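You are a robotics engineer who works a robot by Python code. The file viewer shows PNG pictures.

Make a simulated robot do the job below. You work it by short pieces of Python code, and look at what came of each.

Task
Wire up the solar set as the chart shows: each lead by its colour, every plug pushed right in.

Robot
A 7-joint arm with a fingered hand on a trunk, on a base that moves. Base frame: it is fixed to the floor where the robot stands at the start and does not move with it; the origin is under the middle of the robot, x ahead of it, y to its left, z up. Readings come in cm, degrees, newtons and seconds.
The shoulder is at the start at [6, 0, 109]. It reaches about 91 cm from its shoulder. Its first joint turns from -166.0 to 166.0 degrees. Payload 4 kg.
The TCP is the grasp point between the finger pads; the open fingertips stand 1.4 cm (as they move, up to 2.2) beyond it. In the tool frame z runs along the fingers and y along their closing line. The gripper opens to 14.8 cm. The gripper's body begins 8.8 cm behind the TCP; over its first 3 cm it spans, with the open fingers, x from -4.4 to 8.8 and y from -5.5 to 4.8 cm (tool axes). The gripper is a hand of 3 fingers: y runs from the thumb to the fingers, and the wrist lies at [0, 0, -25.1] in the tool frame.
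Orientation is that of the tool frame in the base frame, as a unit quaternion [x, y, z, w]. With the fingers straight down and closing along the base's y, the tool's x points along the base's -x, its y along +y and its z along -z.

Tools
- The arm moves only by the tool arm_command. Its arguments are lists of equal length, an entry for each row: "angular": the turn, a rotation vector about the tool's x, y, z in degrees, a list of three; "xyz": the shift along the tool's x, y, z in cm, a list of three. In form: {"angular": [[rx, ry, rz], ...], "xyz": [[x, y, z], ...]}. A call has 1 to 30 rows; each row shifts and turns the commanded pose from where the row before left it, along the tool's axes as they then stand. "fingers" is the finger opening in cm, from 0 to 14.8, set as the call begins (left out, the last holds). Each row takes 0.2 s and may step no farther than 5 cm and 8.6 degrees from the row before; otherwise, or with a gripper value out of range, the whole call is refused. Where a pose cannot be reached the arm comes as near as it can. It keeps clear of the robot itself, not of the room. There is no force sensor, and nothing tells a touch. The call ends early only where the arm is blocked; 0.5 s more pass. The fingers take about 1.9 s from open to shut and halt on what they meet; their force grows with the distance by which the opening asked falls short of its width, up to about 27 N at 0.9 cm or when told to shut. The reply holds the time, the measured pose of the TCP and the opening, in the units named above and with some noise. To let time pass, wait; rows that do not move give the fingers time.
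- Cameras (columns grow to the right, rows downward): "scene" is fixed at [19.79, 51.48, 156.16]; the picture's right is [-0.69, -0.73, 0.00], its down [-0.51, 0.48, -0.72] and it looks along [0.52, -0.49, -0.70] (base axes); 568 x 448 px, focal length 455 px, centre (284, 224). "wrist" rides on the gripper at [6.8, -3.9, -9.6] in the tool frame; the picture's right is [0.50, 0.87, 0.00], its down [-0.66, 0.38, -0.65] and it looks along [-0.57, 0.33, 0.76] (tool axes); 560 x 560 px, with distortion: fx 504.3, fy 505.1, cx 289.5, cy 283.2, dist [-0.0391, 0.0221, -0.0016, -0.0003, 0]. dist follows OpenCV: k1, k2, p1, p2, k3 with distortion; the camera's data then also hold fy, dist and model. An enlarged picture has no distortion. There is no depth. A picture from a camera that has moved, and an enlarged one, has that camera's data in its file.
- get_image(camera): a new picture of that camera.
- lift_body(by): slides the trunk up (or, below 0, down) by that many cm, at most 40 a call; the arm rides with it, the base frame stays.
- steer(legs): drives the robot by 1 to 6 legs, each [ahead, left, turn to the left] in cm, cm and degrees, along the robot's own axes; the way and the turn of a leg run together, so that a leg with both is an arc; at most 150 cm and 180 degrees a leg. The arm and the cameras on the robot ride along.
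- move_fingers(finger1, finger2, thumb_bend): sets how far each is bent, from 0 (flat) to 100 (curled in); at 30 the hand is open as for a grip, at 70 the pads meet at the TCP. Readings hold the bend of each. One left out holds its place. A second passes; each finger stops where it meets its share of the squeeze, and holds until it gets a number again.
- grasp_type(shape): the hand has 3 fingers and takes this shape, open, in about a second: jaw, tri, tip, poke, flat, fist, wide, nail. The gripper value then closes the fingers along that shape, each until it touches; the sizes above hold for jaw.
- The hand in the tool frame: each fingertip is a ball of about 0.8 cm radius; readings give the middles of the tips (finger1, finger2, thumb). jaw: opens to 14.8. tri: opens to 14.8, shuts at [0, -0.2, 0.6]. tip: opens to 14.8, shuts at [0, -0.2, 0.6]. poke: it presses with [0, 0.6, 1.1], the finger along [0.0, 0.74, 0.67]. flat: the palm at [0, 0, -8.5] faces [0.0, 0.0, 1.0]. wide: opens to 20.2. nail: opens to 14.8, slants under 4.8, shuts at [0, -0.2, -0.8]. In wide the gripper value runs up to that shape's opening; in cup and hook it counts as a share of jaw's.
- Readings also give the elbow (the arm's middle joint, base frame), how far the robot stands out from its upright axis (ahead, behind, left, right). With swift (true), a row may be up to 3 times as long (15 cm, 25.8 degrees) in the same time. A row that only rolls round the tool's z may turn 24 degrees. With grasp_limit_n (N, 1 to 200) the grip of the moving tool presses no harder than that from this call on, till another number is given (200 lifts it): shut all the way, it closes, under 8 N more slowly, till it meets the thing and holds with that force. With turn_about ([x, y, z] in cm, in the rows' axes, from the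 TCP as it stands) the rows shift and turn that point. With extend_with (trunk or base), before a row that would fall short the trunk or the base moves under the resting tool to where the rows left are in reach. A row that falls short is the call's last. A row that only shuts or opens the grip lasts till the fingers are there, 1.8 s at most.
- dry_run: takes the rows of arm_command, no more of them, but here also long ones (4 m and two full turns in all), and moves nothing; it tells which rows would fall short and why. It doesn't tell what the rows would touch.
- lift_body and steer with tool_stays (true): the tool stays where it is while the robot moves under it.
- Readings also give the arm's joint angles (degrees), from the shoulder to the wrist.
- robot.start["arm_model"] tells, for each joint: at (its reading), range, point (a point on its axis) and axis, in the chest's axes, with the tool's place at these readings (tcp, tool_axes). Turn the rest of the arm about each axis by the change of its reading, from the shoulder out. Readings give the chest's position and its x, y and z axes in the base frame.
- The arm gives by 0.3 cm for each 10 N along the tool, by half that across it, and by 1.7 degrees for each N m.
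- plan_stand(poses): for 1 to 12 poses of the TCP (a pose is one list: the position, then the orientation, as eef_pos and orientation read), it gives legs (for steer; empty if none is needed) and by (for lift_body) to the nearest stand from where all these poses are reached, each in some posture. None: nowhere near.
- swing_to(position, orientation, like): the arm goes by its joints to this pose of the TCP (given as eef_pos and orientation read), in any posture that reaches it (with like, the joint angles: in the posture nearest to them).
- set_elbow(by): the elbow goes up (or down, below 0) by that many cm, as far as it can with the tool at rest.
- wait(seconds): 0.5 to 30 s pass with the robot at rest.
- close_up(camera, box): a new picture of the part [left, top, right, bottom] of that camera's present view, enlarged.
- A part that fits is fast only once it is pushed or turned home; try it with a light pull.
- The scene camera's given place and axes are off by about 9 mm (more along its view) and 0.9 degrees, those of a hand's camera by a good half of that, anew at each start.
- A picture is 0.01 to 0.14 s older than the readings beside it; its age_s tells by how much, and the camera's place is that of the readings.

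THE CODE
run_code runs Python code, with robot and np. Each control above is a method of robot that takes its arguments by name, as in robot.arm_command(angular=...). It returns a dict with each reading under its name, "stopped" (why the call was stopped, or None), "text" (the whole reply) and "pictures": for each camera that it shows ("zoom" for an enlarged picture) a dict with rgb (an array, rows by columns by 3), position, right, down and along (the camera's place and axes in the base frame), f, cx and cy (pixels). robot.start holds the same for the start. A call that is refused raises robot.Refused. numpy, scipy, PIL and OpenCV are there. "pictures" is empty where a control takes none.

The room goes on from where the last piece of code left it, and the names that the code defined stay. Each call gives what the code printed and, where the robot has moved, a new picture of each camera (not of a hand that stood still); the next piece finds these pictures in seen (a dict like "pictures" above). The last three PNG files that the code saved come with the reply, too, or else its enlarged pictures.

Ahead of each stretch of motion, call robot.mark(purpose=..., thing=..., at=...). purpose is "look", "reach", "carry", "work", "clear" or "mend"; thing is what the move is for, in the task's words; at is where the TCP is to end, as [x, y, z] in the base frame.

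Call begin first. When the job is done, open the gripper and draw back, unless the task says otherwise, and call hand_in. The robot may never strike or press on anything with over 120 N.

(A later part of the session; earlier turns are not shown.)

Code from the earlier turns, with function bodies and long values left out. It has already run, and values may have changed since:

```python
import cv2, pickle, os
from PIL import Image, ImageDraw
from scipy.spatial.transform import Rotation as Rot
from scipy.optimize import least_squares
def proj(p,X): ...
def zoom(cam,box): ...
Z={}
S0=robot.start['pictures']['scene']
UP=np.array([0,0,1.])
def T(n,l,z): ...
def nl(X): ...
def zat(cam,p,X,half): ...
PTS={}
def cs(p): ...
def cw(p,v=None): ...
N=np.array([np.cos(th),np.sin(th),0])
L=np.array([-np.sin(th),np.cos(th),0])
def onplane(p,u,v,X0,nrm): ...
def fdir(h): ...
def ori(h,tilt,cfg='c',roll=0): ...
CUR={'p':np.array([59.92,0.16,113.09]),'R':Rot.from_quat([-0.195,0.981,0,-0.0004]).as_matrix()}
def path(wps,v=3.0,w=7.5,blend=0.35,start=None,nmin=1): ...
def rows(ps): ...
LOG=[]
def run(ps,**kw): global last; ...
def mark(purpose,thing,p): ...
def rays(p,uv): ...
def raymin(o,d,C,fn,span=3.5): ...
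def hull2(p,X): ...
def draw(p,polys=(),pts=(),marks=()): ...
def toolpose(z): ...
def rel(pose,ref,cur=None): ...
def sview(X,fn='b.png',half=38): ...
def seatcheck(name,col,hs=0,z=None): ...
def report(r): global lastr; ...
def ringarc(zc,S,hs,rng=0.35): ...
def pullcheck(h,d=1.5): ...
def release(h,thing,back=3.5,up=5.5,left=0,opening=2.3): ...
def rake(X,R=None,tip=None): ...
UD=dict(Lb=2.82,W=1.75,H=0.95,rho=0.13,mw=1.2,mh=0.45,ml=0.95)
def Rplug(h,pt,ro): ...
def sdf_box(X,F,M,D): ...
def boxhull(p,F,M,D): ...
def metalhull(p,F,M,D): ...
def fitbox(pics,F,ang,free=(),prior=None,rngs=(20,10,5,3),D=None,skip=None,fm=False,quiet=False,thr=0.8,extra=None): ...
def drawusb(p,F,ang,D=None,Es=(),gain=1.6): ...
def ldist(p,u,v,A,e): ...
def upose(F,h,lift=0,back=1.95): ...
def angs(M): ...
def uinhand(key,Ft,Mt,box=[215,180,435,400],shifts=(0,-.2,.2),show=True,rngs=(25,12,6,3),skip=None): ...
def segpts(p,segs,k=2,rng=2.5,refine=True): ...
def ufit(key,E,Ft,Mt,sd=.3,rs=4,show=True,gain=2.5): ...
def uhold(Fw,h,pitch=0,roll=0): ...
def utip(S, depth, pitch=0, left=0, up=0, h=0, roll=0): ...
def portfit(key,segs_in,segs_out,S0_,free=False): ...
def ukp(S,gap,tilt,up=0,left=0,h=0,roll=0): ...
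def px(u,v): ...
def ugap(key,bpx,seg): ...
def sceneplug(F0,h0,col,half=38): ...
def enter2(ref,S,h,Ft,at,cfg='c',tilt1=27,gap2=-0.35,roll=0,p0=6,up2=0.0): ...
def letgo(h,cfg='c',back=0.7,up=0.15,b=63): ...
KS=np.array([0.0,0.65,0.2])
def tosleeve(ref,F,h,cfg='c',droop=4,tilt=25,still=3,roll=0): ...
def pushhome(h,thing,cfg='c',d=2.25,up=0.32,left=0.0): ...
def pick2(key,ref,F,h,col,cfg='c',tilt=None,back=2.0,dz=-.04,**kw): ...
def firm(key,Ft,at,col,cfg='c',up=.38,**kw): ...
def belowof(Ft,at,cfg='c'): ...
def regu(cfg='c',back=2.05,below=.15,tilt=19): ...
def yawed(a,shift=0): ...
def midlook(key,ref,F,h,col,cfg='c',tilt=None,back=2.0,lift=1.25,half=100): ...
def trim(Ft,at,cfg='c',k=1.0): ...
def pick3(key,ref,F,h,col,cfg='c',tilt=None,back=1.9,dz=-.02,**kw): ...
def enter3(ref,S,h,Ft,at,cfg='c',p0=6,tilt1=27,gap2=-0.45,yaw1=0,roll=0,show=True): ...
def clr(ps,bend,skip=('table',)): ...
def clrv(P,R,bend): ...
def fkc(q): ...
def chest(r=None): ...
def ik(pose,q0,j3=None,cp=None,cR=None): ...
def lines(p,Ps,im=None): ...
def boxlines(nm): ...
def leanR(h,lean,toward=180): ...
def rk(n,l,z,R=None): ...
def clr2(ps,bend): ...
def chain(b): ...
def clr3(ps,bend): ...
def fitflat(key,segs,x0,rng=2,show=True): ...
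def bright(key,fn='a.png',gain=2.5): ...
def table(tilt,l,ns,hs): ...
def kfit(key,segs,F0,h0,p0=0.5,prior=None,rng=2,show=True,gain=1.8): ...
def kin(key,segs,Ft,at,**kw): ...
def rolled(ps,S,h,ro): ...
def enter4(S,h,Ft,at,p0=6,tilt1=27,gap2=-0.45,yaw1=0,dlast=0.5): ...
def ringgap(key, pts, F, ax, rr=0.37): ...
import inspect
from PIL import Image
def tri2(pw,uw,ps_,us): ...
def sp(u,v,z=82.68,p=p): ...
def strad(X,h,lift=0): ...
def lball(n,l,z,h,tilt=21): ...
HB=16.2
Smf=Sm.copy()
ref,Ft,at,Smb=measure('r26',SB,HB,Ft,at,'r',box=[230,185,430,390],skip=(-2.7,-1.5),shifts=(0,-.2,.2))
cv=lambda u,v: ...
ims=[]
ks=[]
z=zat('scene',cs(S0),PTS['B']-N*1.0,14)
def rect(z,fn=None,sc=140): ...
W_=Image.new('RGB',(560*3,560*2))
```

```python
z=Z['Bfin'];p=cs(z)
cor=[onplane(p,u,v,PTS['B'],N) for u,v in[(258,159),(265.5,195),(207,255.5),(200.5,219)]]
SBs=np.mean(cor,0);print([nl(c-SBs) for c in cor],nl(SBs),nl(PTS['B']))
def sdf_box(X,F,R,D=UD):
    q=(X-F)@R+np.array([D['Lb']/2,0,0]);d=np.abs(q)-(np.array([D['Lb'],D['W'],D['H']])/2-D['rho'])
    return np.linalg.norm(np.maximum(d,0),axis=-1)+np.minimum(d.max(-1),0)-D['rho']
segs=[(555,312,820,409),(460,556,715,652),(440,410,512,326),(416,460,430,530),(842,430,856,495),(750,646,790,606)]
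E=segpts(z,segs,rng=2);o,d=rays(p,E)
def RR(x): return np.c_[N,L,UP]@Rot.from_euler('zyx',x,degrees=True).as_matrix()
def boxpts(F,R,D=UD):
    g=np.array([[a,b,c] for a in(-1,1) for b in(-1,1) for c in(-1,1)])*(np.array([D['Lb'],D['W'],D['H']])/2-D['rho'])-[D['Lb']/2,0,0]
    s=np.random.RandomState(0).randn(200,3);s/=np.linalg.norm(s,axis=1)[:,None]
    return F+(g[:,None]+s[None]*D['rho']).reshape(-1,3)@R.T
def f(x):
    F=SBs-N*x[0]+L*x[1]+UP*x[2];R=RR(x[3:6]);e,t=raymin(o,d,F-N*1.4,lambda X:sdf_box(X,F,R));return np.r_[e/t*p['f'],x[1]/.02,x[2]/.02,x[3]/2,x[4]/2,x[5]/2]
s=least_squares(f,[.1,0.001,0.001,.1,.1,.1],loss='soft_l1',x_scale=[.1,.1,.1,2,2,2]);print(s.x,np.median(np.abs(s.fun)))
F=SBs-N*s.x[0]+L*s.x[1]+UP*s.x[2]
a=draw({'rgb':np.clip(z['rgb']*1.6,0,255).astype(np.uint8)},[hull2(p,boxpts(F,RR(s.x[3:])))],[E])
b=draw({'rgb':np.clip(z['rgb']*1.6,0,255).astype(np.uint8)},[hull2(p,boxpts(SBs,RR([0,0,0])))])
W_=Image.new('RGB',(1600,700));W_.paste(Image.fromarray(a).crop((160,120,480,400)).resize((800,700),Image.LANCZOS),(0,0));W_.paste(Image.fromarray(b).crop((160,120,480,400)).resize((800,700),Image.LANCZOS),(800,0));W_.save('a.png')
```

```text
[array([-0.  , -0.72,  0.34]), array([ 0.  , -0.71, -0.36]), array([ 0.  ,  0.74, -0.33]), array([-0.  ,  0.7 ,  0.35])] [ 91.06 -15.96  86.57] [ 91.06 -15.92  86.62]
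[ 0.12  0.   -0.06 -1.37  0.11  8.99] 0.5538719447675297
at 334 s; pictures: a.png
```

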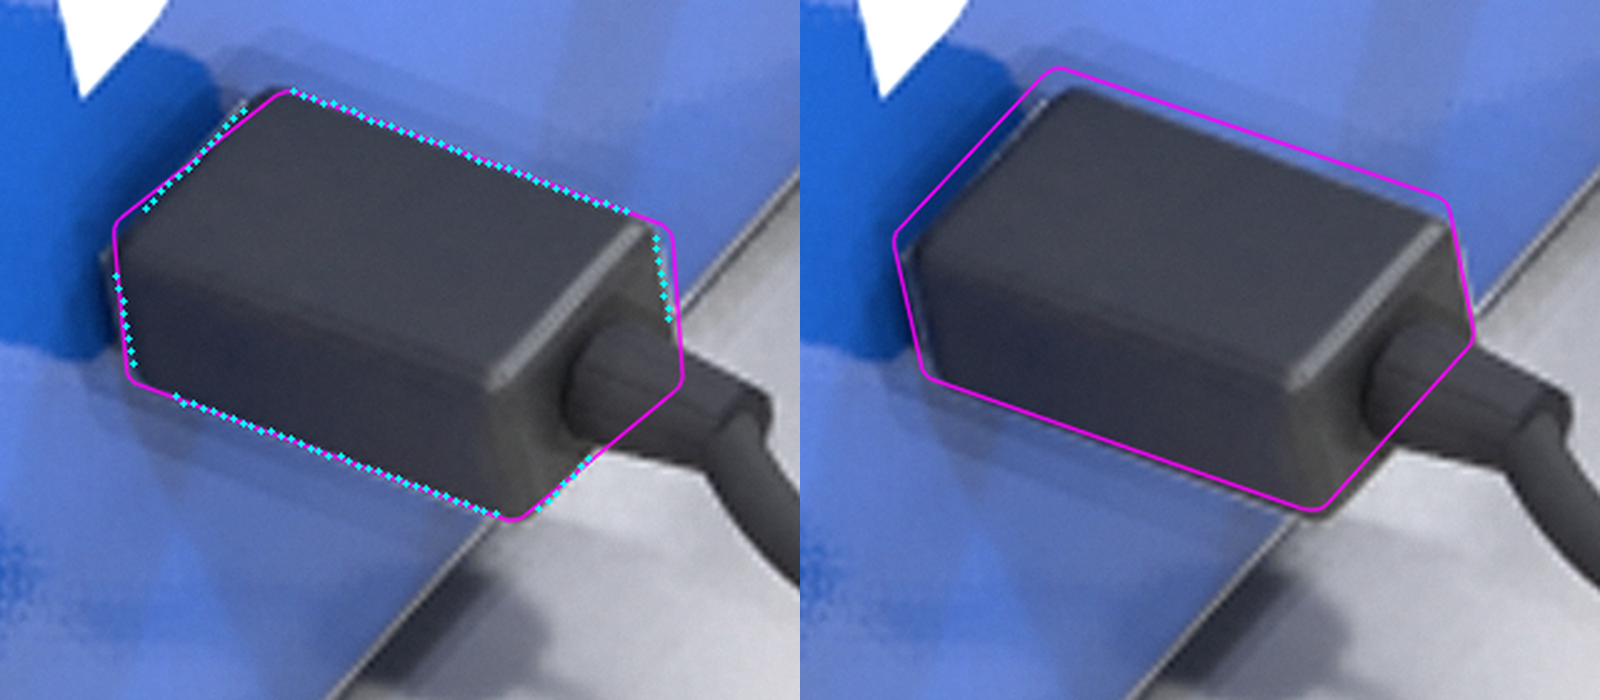

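```python
segs=[(555,312,820,409),(460,556,715,652),(425,432,515,328),(416,460,430,530),(842,430,856,495),(750,646,790,606)]
E=segpts(z,segs,rng=1.5);o,d=rays(p,E)
def f(x):
    D=dict(Lb=x[6],W=x[7],H=x[8],rho=.12)
    F=SBs-N*x[0]+L*x[1]+UP*x[2];R=RR(x[3:6]);e,t=raymin(o,d,F-N*1.4,lambda X:sdf_box(X,F,R,D));return np.r_[e/t*p['f'],x[1]/.01,x[2]/.01,x[3]/2,x[4]/2,x[5]/1]
s=least_squares(f,[.1,0.001,0.001,.1,.1,.1,2.7,1.6,1.1],loss='soft_l1',x_scale=[.1,.1,.1,2,2,2,.1,.1,.1]);print(np.round(s.x,3),np.median(np.abs(s.fun)))
for ps,r in LOG:
    X=nl(np.array(r['eef_pos']))
    if abs(X[1]+16)<1 and X[0]>85 and X[2]<88: print(r['time'],'cmd',nl(ps[0]),'err',np.round(X-nl(ps[0]),2),r['fingertips'][:2])
W_=Image.new('RGB',(1680,1120))
for i,k in enumerate(['u15','u16','u17','u18','u19']):
    q=cw(Z[k]);u,v=proj(q,PTS['B']+T(0,-.8,.5)-T(0,0,0));h_=q['f']/15*.9
    I=Image.fromarray(np.clip(Z[k]['rgb']*2.5,0,255).astype(np.uint8)).crop((int(u-h_),int(v-h_),int(u+h_),int(v+h_))).resize((560,560),Image.LANCZOS);ImageDraw.Draw(I).text((5,5),k,fill=(255,0,255));W_.paste(I,((i%3)*560,(i//3)*560))
    print(k,nl(q['position']-PTS['B']),nl(toolpose(Z[k])[0]))
W_.save('a.png')
```

```text
[ 0.12  0.04 -0.01  1.38 -3.43 -2.13  2.65  1.64  1.1 ] 0.2585627826096739
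133.0 cmd [ 86.68 -15.6   86.39] err [-0.2  -0.17 -0.02] [[1.49, 0.68, -0.26], [-1.47, 0.76, -0.18]]
134.9 cmd [ 88.37 -15.83  86.7 ] err [ 0.09 -0.17 -0.07] [[1.48, 0.64, -0.33], [-1.42, 0.55, -0.15]]
135.3 cmd [ 88.37 -15.83  86.7 ] err [ 0.1  -0.18 -0.06] [[1.48, 0.64, -0.33], [-1.42, 0.55, -0.15]]
137.9 cmd [ 89.32 -16.01  86.91] err [-0.24 -0.17  0.08] [[1.46, 0.12, -0.15], [-1.28, -0.01, -0.29]]
138.6 cmd [ 89.32 -16.01  86.76] err [-0.06 -0.16  0.09] [[1.46, 0.12, -0.15], [-1.19, 0.16, -0.33]]
140.6 cmd [ 90.02 -16.01  86.74] err [-0.33 -0.07  0.  ] [[1.53, -0.14, -0.1], [-1.23, -0.33, -0.3]]
141.3 cmd [ 89.12 -16.09  86.94] err [ 0.2  -0.11  0.07] [[1.59, 0.11, 0.01], [-1.19, -0.24, -0.22]]
144.1 cmd [ 86.57 -16.05  86.2 ] err [ 0.03 -0.17  0.03] [[1.98, 1.13, 0.66], [-1.83, 1.0, 0.65]]
146.8 cmd [ 88.67 -16.    86.38] err [-0.55 -0.13  0.1 ] [[1.09, -0.45, 0.08], [-0.85, -0.41, -0.12]]
148.1 cmd [ 86.97 -16.    86.38] err [ 0.08 -0.23 -0.02] [[1.12, 0.45, 0.34], [-0.75, 0.5, 0.12]]
148.9 cmd [ 86.67 -16.    86.38] err [ 0.1  -0.13 -0.08] [[1.05, 0.83, 0.37], [-0.8, 0.69, 0.21]]
u15 [-11.37   5.75   6.03] [ 86.43 -16.16  86.1 ]
u16 [-11.28   5.73   6.09] [ 86.52 -16.17  86.15]
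u17 [-9.76  5.89  6.55] [ 88.02 -15.98  86.56]
u18 [-10.83   5.95   6.31] [ 86.98 -15.96  86.38]
u19 [-11.05   5.87   6.28] [ 86.73 -16.04  86.33]
at 334 s; pictures: a.png
```

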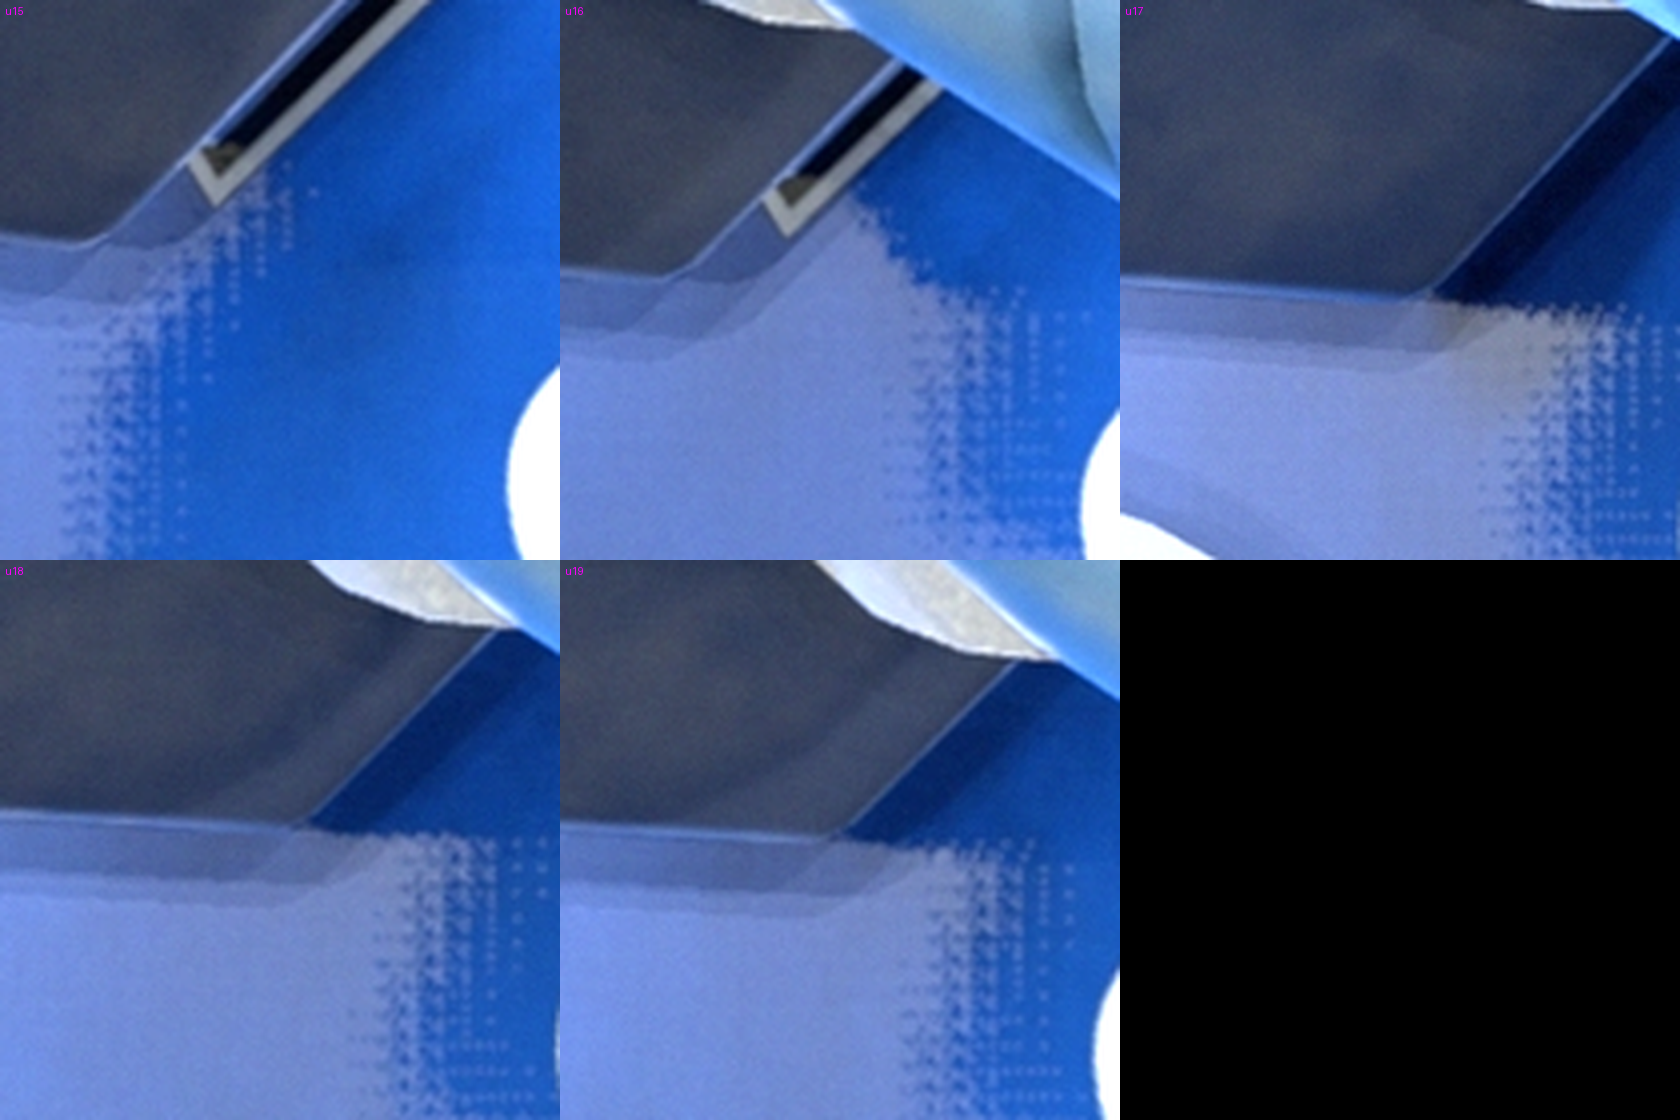

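```python
W_=Image.new('RGB',(568*3,448*3))
for i,(n,X) in enumerate([(k,PTS[k]) for k in('A','B','C','D','lamp','roof')]+[('fan',Smf),('bat',Smb)]):
    zz=zat('scene',cs(S0),X,9);Z['fin_'+n]=zz
    I=Image.fromarray(np.clip(zz['rgb']*1.5,0,255).astype(np.uint8));ImageDraw.Draw(I).text((5,5),n,fill=(255,0,255));W_.paste(I,((i%3)*568,(i//3)*448))
W_.save('a.png')
W_=Image.new('RGB',(560*3,560*2))
for i,k in enumerate(['r1','r4','r5','r6','r7','r7c']):
    I=Image.fromarray(np.clip(Z[k]['rgb']*2.0,0,255).astype(np.uint8));ImageDraw.Draw(I).text((5,5),k,fill=(255,0,255));W_.paste(I,((i%3)*560,(i//3)*560))
W_.save('b.png')
print({k:nl(PTS[k]) for k in 'ABCD'})
```

```text
{'A': array([ 91.02, -10.12,  86.62]), 'B': array([ 91.06, -15.92,  86.62]), 'C': array([ 91.09, -21.72,  86.62]), 'D': array([ 91.13, -27.51,  86.62])}
at 334 s; pictures: a.png, b.png
```

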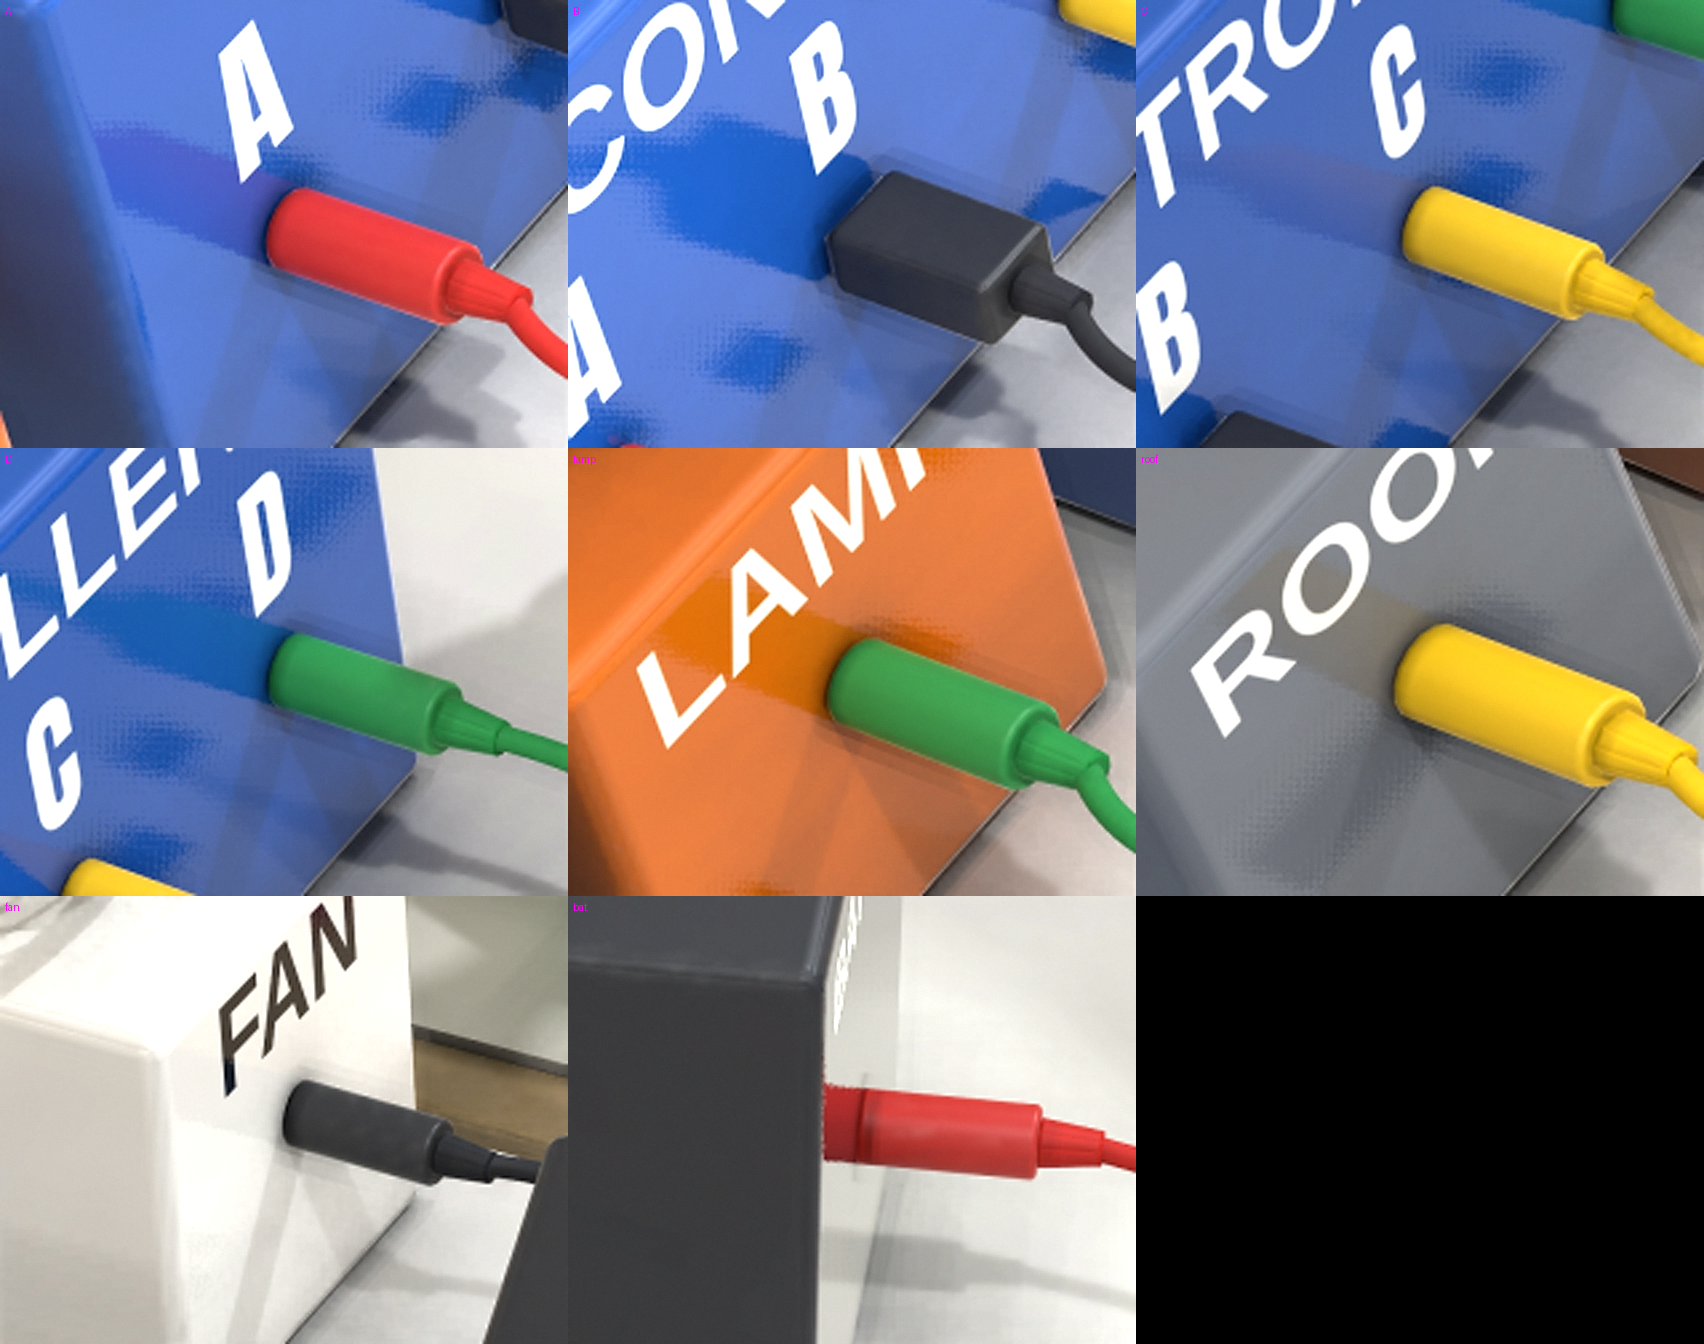

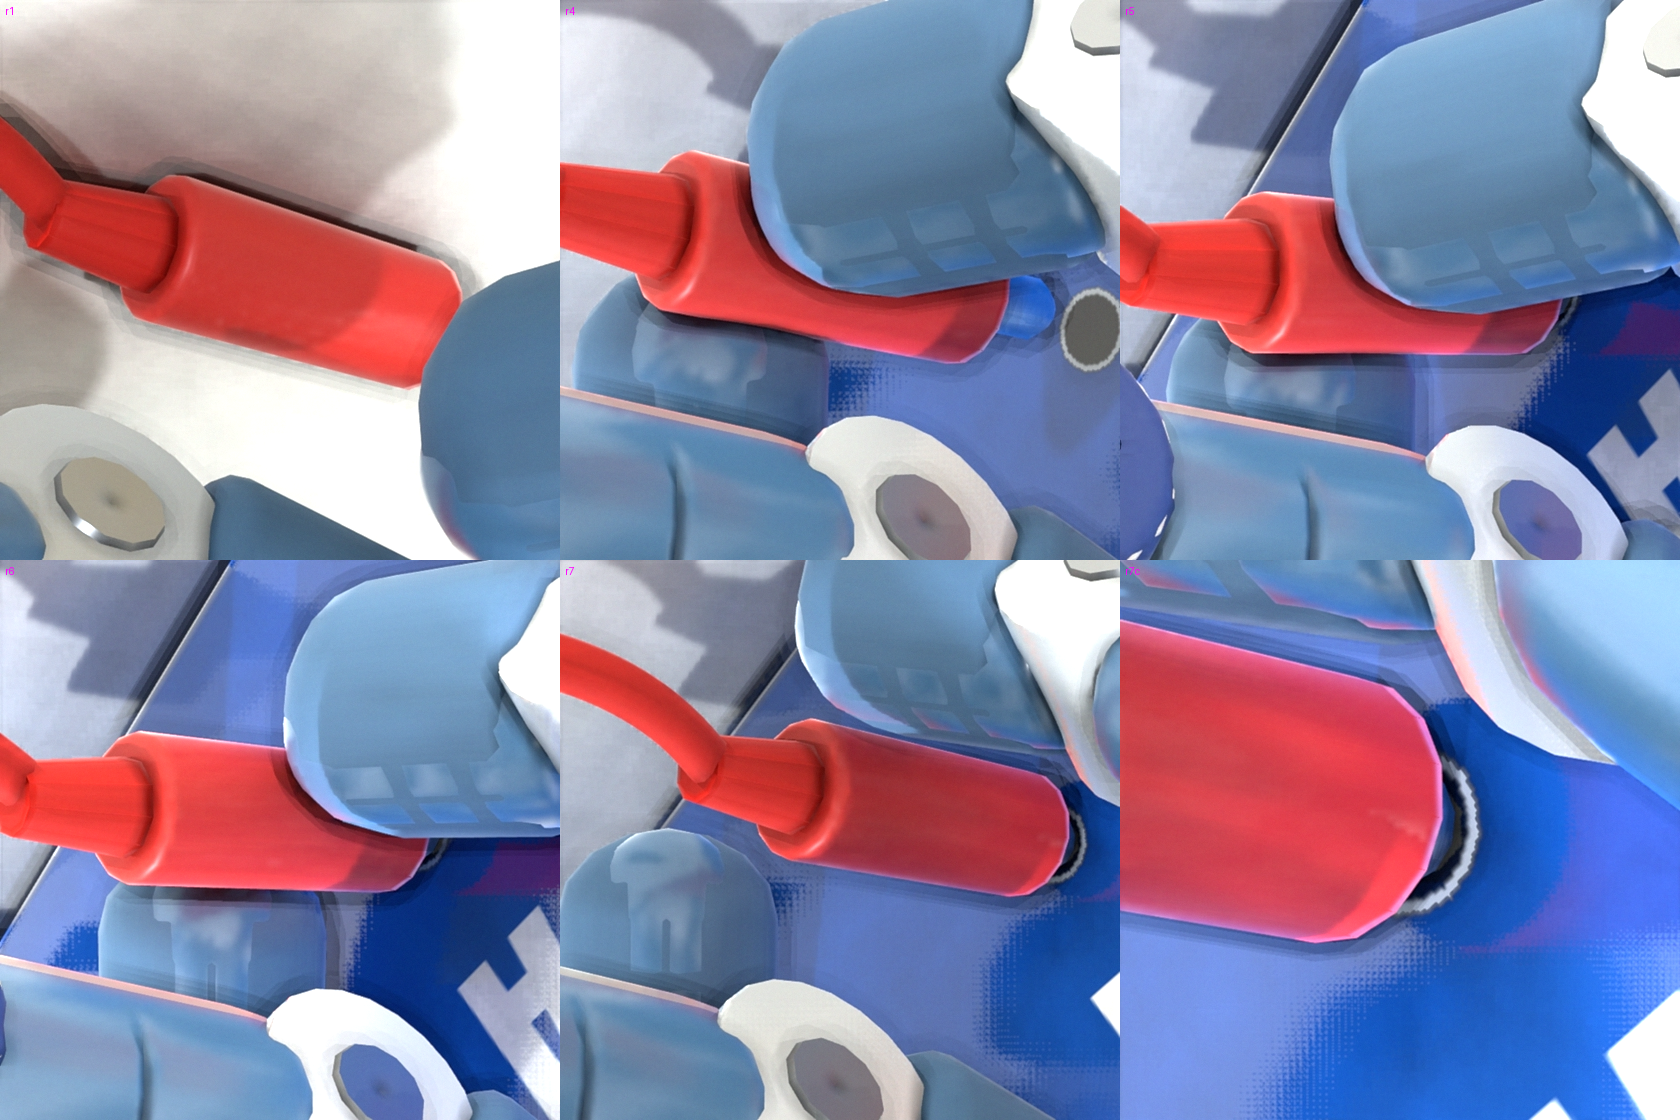

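```python
Ru=ori(0,25,'c',0)
gu=(T(86.85,-15.98,86.38),Ru);hov=(gu[0]+UP*2.0-N*.2,Ru)
ps=path([(T(80,-40,99.5),Ru),(T(83,-23,97),Ru),(gu[0]+UP*4.5-N*.8,Ru),hov],v=4,w=7.5,blend=.2)
print(len(ps),clr(ps,[62,62,100]),clr([gu],[62,62,100]))
an,xyz=rows(ps+[gu,(gu[0]+N*1.9,Ru)]);t=robot.dry_run(angular=an,xyz=xyz)['text'];print(t)
assert 'every row is in reach' in t and clr(ps,[62,62,100])[0]>.8
mark('mend','black flat plug in B, crept out',gu[0])
r=run(ps)
Z['u20']=zoom('wrist',[230,120,470,360]);bright('u20','a.png',2.2)
Z['u20s']=sview(PTS['B']-N*2,'b.png',half=25)
```

```text
13 (np.float64(2.2241642912793025), 'ctr/f1') (np.float64(2.0241642912792854), 'ctr/f1')
every row is in reach
fingertips at the last pose, as now bent (base frame): [[89.1, 19.5, 86.4], [90.6, 15.8, 86.4], [89.5, 17.6, 91.1]]
t 337.4 stop None tcp [ 86.68 -16.02  88.55] err [ 0.03 -0.04  0.17] rot [ 0.34  0.02 -0.1 ] bend [62.0, 62.0, 100.0] tips [[2.0, 1.11, 0.56], [-1.95, 1.06, 0.53], [-0.05, 2.68, -3.74]] q [-25.7, 42.7, -30.5, 99.6, 47.9, 22.9, -33.4]
at 337 s; pictures: scene, wrist, a.png, b.png
```

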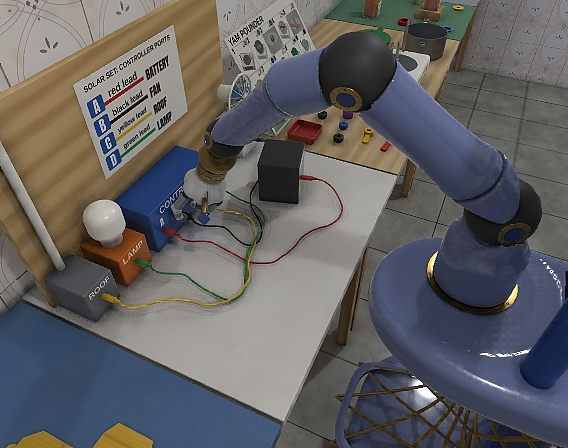

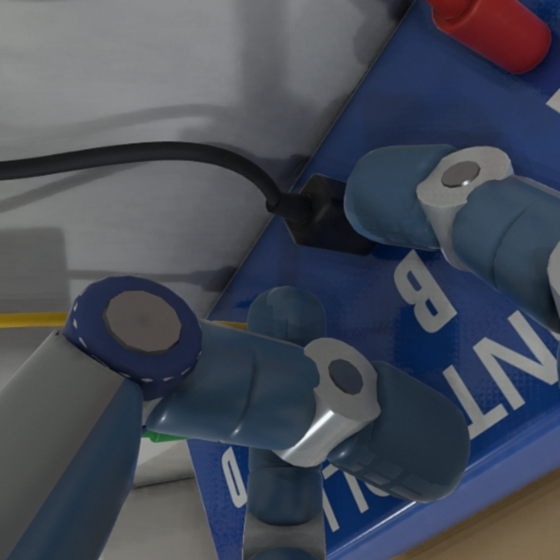

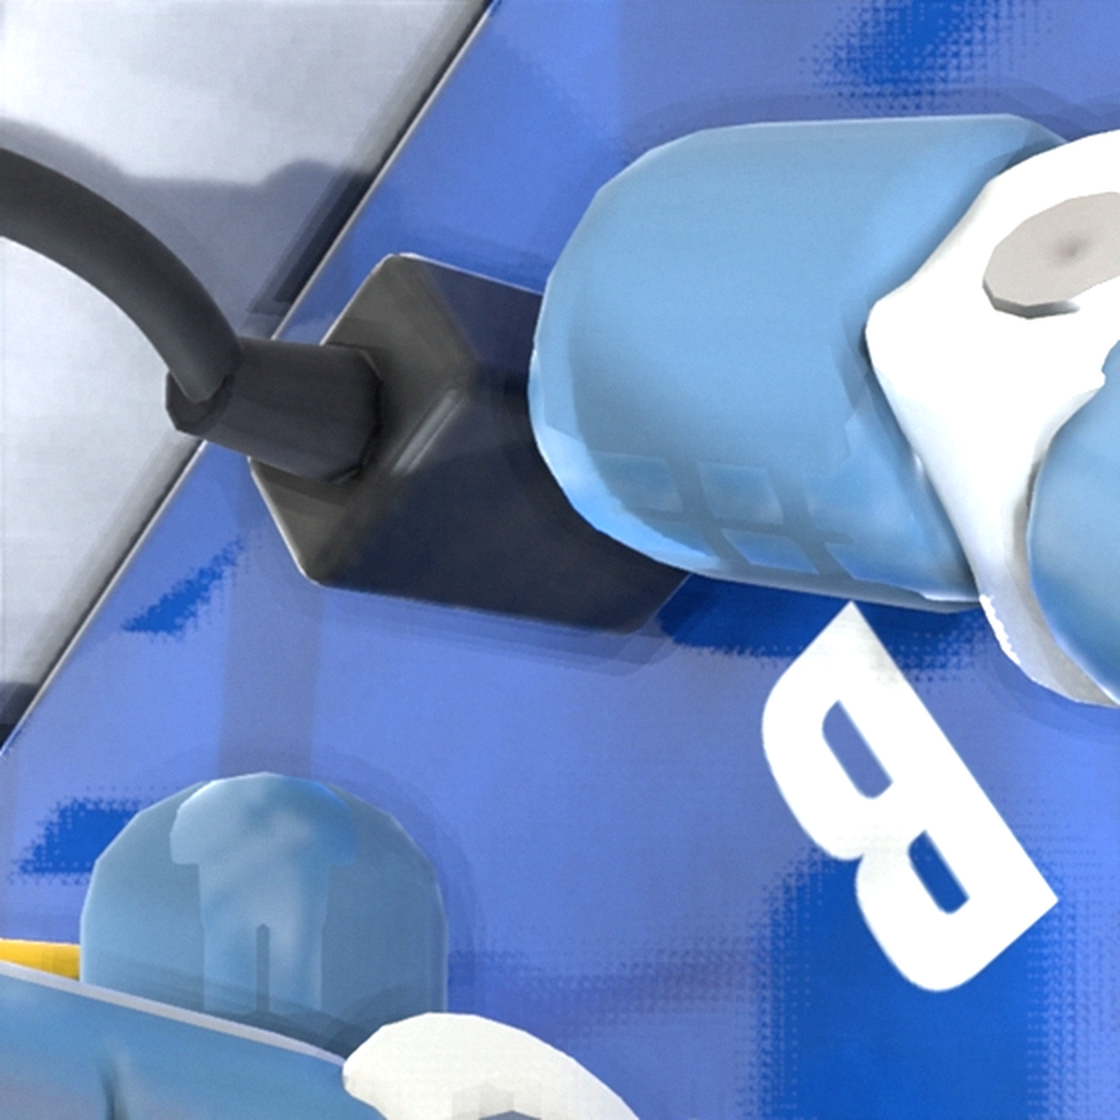

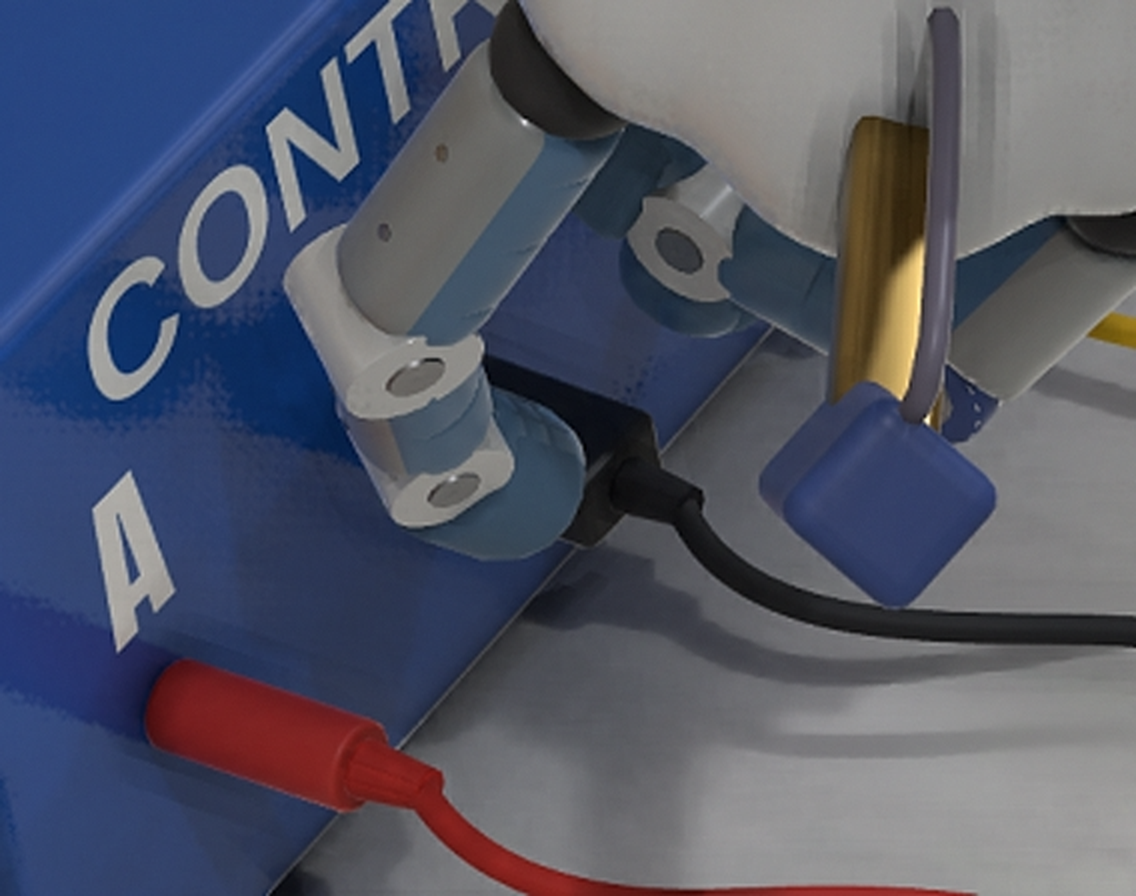

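```python
zz=Z['u20'];p=cw(zz);ref=toolpose(zz)
segs=[(415,256,535,291),(325,586,615,631),(640,626,685,578),(255,472,298,568),(328,336,386,262)]
E=segpts(zz,segs,rng=2);o,d=rays(p,E);DU=dict(Lb=2.7,W=1.66,H=1.13,rho=.12)
def f(x):
    F=PTS['B']-N*x[0]+L*x[1]+UP*x[2];R=RR(x[3:6]);e,t=raymin(o,d,F-N*1.4,lambda X:sdf_box(X,F,R,DU));return np.r_[e/t*p['f'],(F-PTS['B']+N*.1)@p['along']/.03,x[3]/1,x[4]/1,x[5]/1]
s=least_squares(f,[.1,0.001,0.001,.1,.1,.1],loss='soft_l1',x_scale=[.1,.1,.1,2,2,2]);print(np.round(s.x,2),np.median(np.abs(s.fun)))
F=PTS['B']-N*s.x[0]+L*s.x[1]+UP*s.x[2];R=RR(s.x[3:]);slv=F-R[:,0]*3.4;print(nl(F),'sleeve',nl(slv),'tool',nl(ref[0]),nl(CUR['p']))
Image.fromarray(draw({'rgb':np.clip(zz['rgb']*2.0,0,255).astype(np.uint8)},[hull2(p,boxpts(F,R,DU))],[E,np.array([proj(p,F-R[:,0]*3.7)])])).save('a.png')
gu=rel((slv-Ru@KS-N*.05,Ru),ref);print(nl(gu[0]))
```

```text
[ 0.24 -0.02 -0.11  0.49 -1.67  1.76] 0.3326499792033345
[ 90.82 -15.94  86.51] sleeve [ 87.42 -15.97  86.41] tool [ 86.64 -15.86  88.47] [ 86.65 -15.98  88.38]
[ 86.71 -16.09  86.23]
at 337 s; pictures: a.png
```

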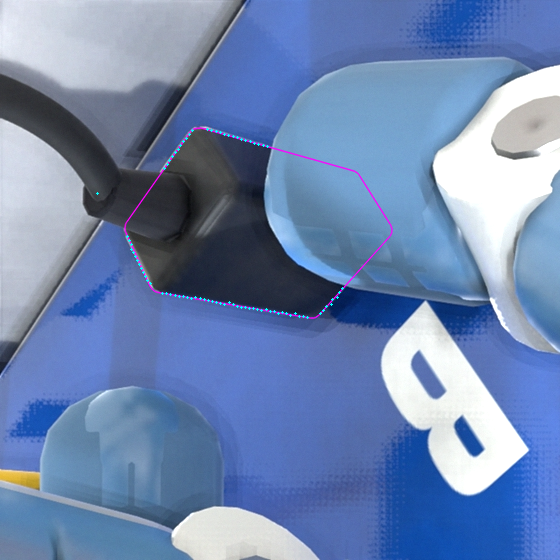

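```python
gu=(CUR['p']+T(86.75,-16.04,86.28)-T(*nl(CUR['p'])),gu[1])
r=run(path([gu],v=.9))
Z['u21']=zoom('wrist',[250,170,460,380])
r=pushhome(0,'black flat plug into B',d=1.9,up=0.1,left=0.05)
Z['u22']=zoom('wrist',[235,190,425,380])
W_=Image.new('RGB',(1680,840))
for i,k in enumerate(['u21','u22']): W_.paste(Image.fromarray(np.clip(Z[k]['rgb']*2.2,0,255).astype(np.uint8)).resize((840,840),Image.LANCZOS),(i*840,0))
W_.save('a.png')
Z['u22s']=sview(PTS['B']-N*2,'b.png',half=25)
```

```text
t 338.6 stop None tcp [ 86.86 -16.11  86.32] err [ 0.11 -0.07  0.04] rot [-0.03 -0.34  0.13] bend [62.0, 62.0, 100.0] tips [[2.0, 1.11, 0.56], [-1.95, 1.06, 0.53], [-0.05, 2.68, -3.74]] q [-23.1, 44.4, -27.0, 99.8, 49.6, 19.6, -36.2]
t 339.9 stop None tcp [ 87.02 -16.02  86.43] err [0.27 0.02 0.15] rot [ 0.1  -0.28 -0.01] bend [70.0, 71.0, 100.0] tips [[1.03, 0.36, 0.21], [-0.94, 0.36, 0.2], [0.01, 2.74, -3.91]] q [-23.3, 44.6, -27.1, 99.6, 49.6, 19.7, -35.9]
t 341.4 stop None tcp [ 88.04 -15.96  86.49] err [-0.61  0.03  0.11] rot [0.14 0.05 0.07] bend [73.0, 73.0, 100.0] tips [[0.94, -0.4, -0.16], [-0.86, -0.56, -0.01], [-0.05, 2.69, -4.2]] q [-23.6, 46.6, -28.6, 95.8, 48.3, 22.5, -33.6]
at 341 s; pictures: scene, wrist, a.png, b.png
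```

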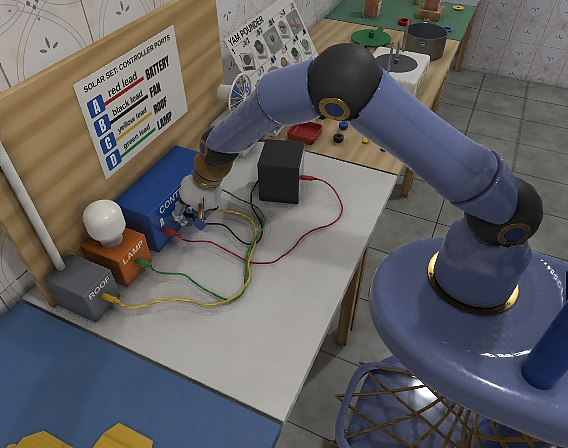

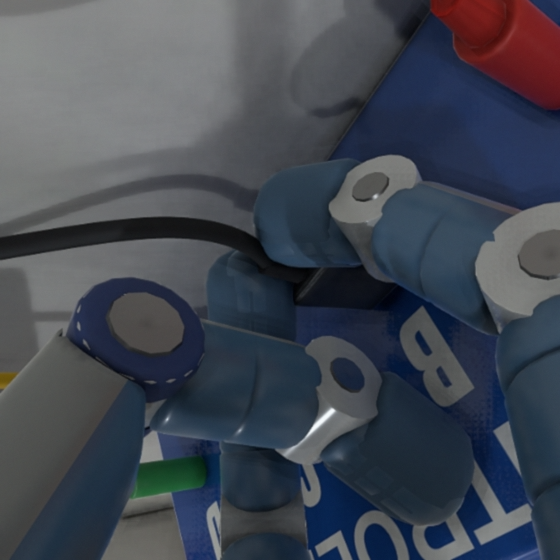

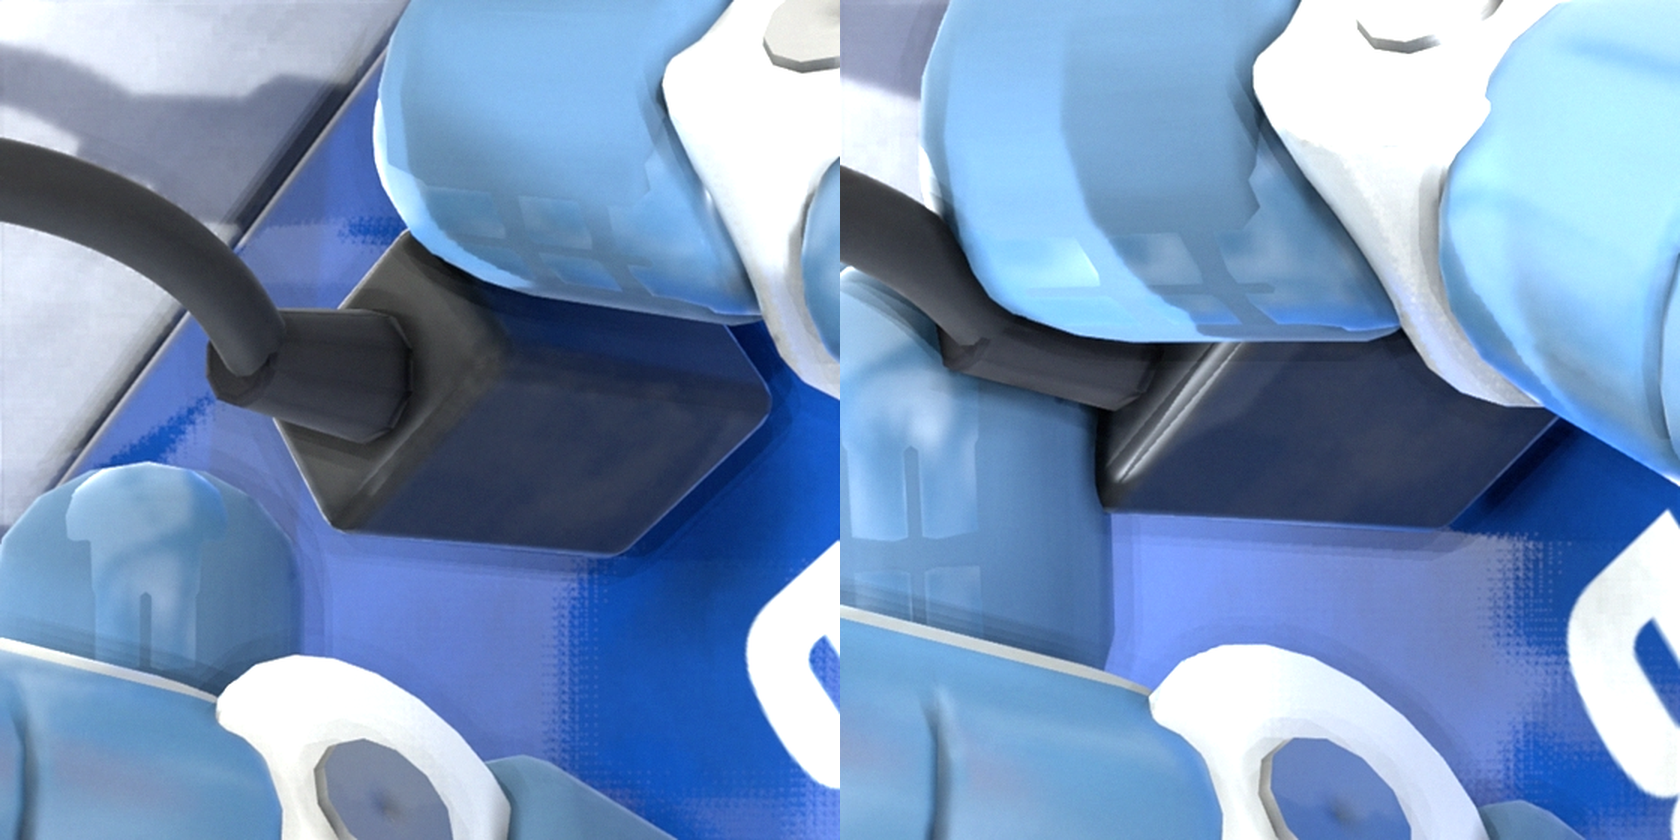

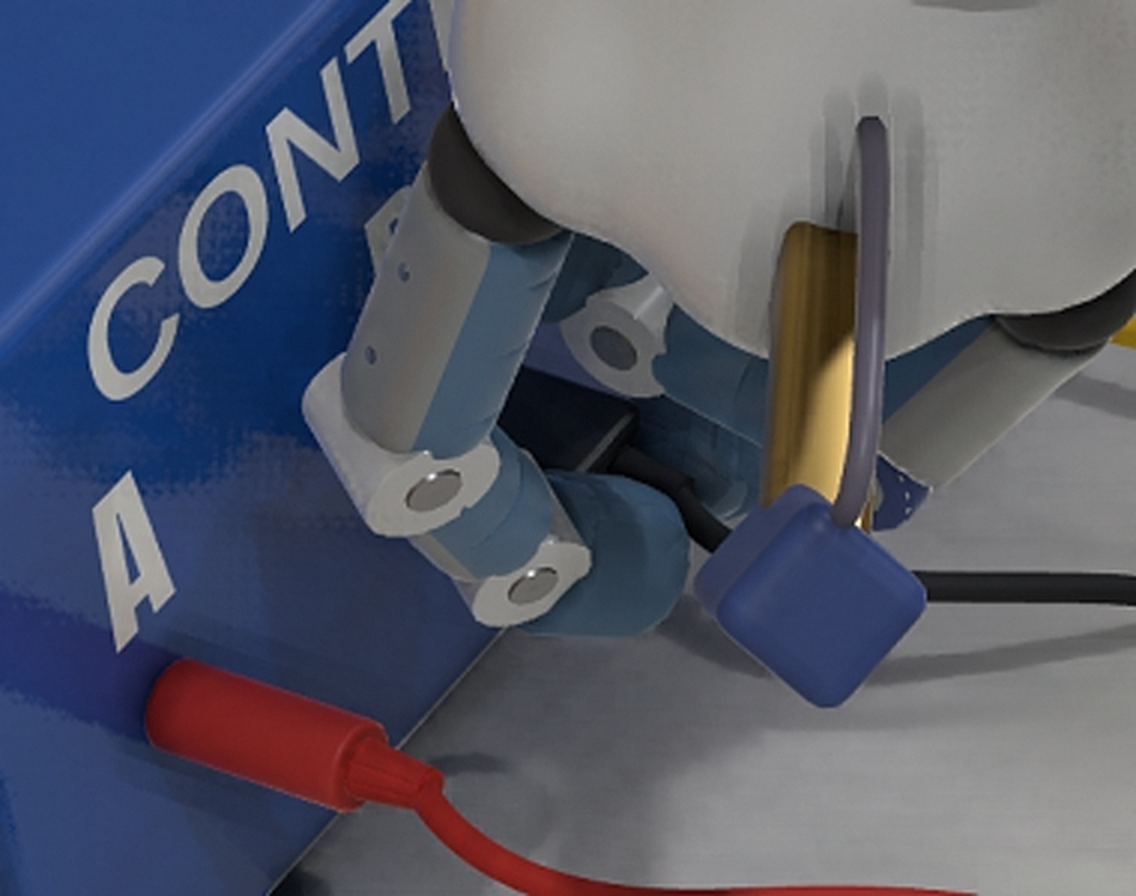

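```python
mark('work','black flat plug in B (light pull)',CUR['p']-N*1.85)
r=pullcheck(0,1.85)
Z['u23']=zoom('wrist',[250,170,460,380])
mark('clear','black flat plug in B',CUR['p']+UP*3)
r=robot.move_fingers(finger1=61,finger2=61);report(r)
Z['u24']=zoom('wrist',[250,170,460,380])
W_=Image.new('RGB',(1680,840))
for i,k in enumerate(['u23','u24']): W_.paste(Image.fromarray(np.clip(Z[k]['rgb']*2.2,0,255).astype(np.uint8)).resize((840,840),Image.LANCZOS),(i*840,0))
W_.save('a.png')
Z['u24s']=sview(PTS['B']-N*2,'b.png',half=25)
```

```text
t 342.6 stop None tcp [ 87.02 -16.04  86.4 ] err [ 0.22 -0.05  0.02] rot [ 0.1  -0.28 -0.01] bend [70.0, 70.0, 100.0] tips [[0.89, 0.47, 0.3], [-0.92, 0.49, 0.23], [0.0, 2.84, -4.15]] q [-23.1, 44.5, -26.9, 99.5, 49.0, 19.7, -35.4]
t 343.8 stop None tcp [ 86.86 -16.1   86.5 ] err [ 0.06 -0.11  0.12] rot [ 0.1  -0.28 -0.01] bend [61.0, 61.0, 100.0] tips [[2.1, 1.14, 0.48], [-2.16, 1.19, 0.46], [0.02, 2.94, -3.86]] q [-23.1, 44.4, -26.9, 99.6, 49.0, 19.7, -35.4]
at 344 s; pictures: scene, wrist, a.png, b.png
```

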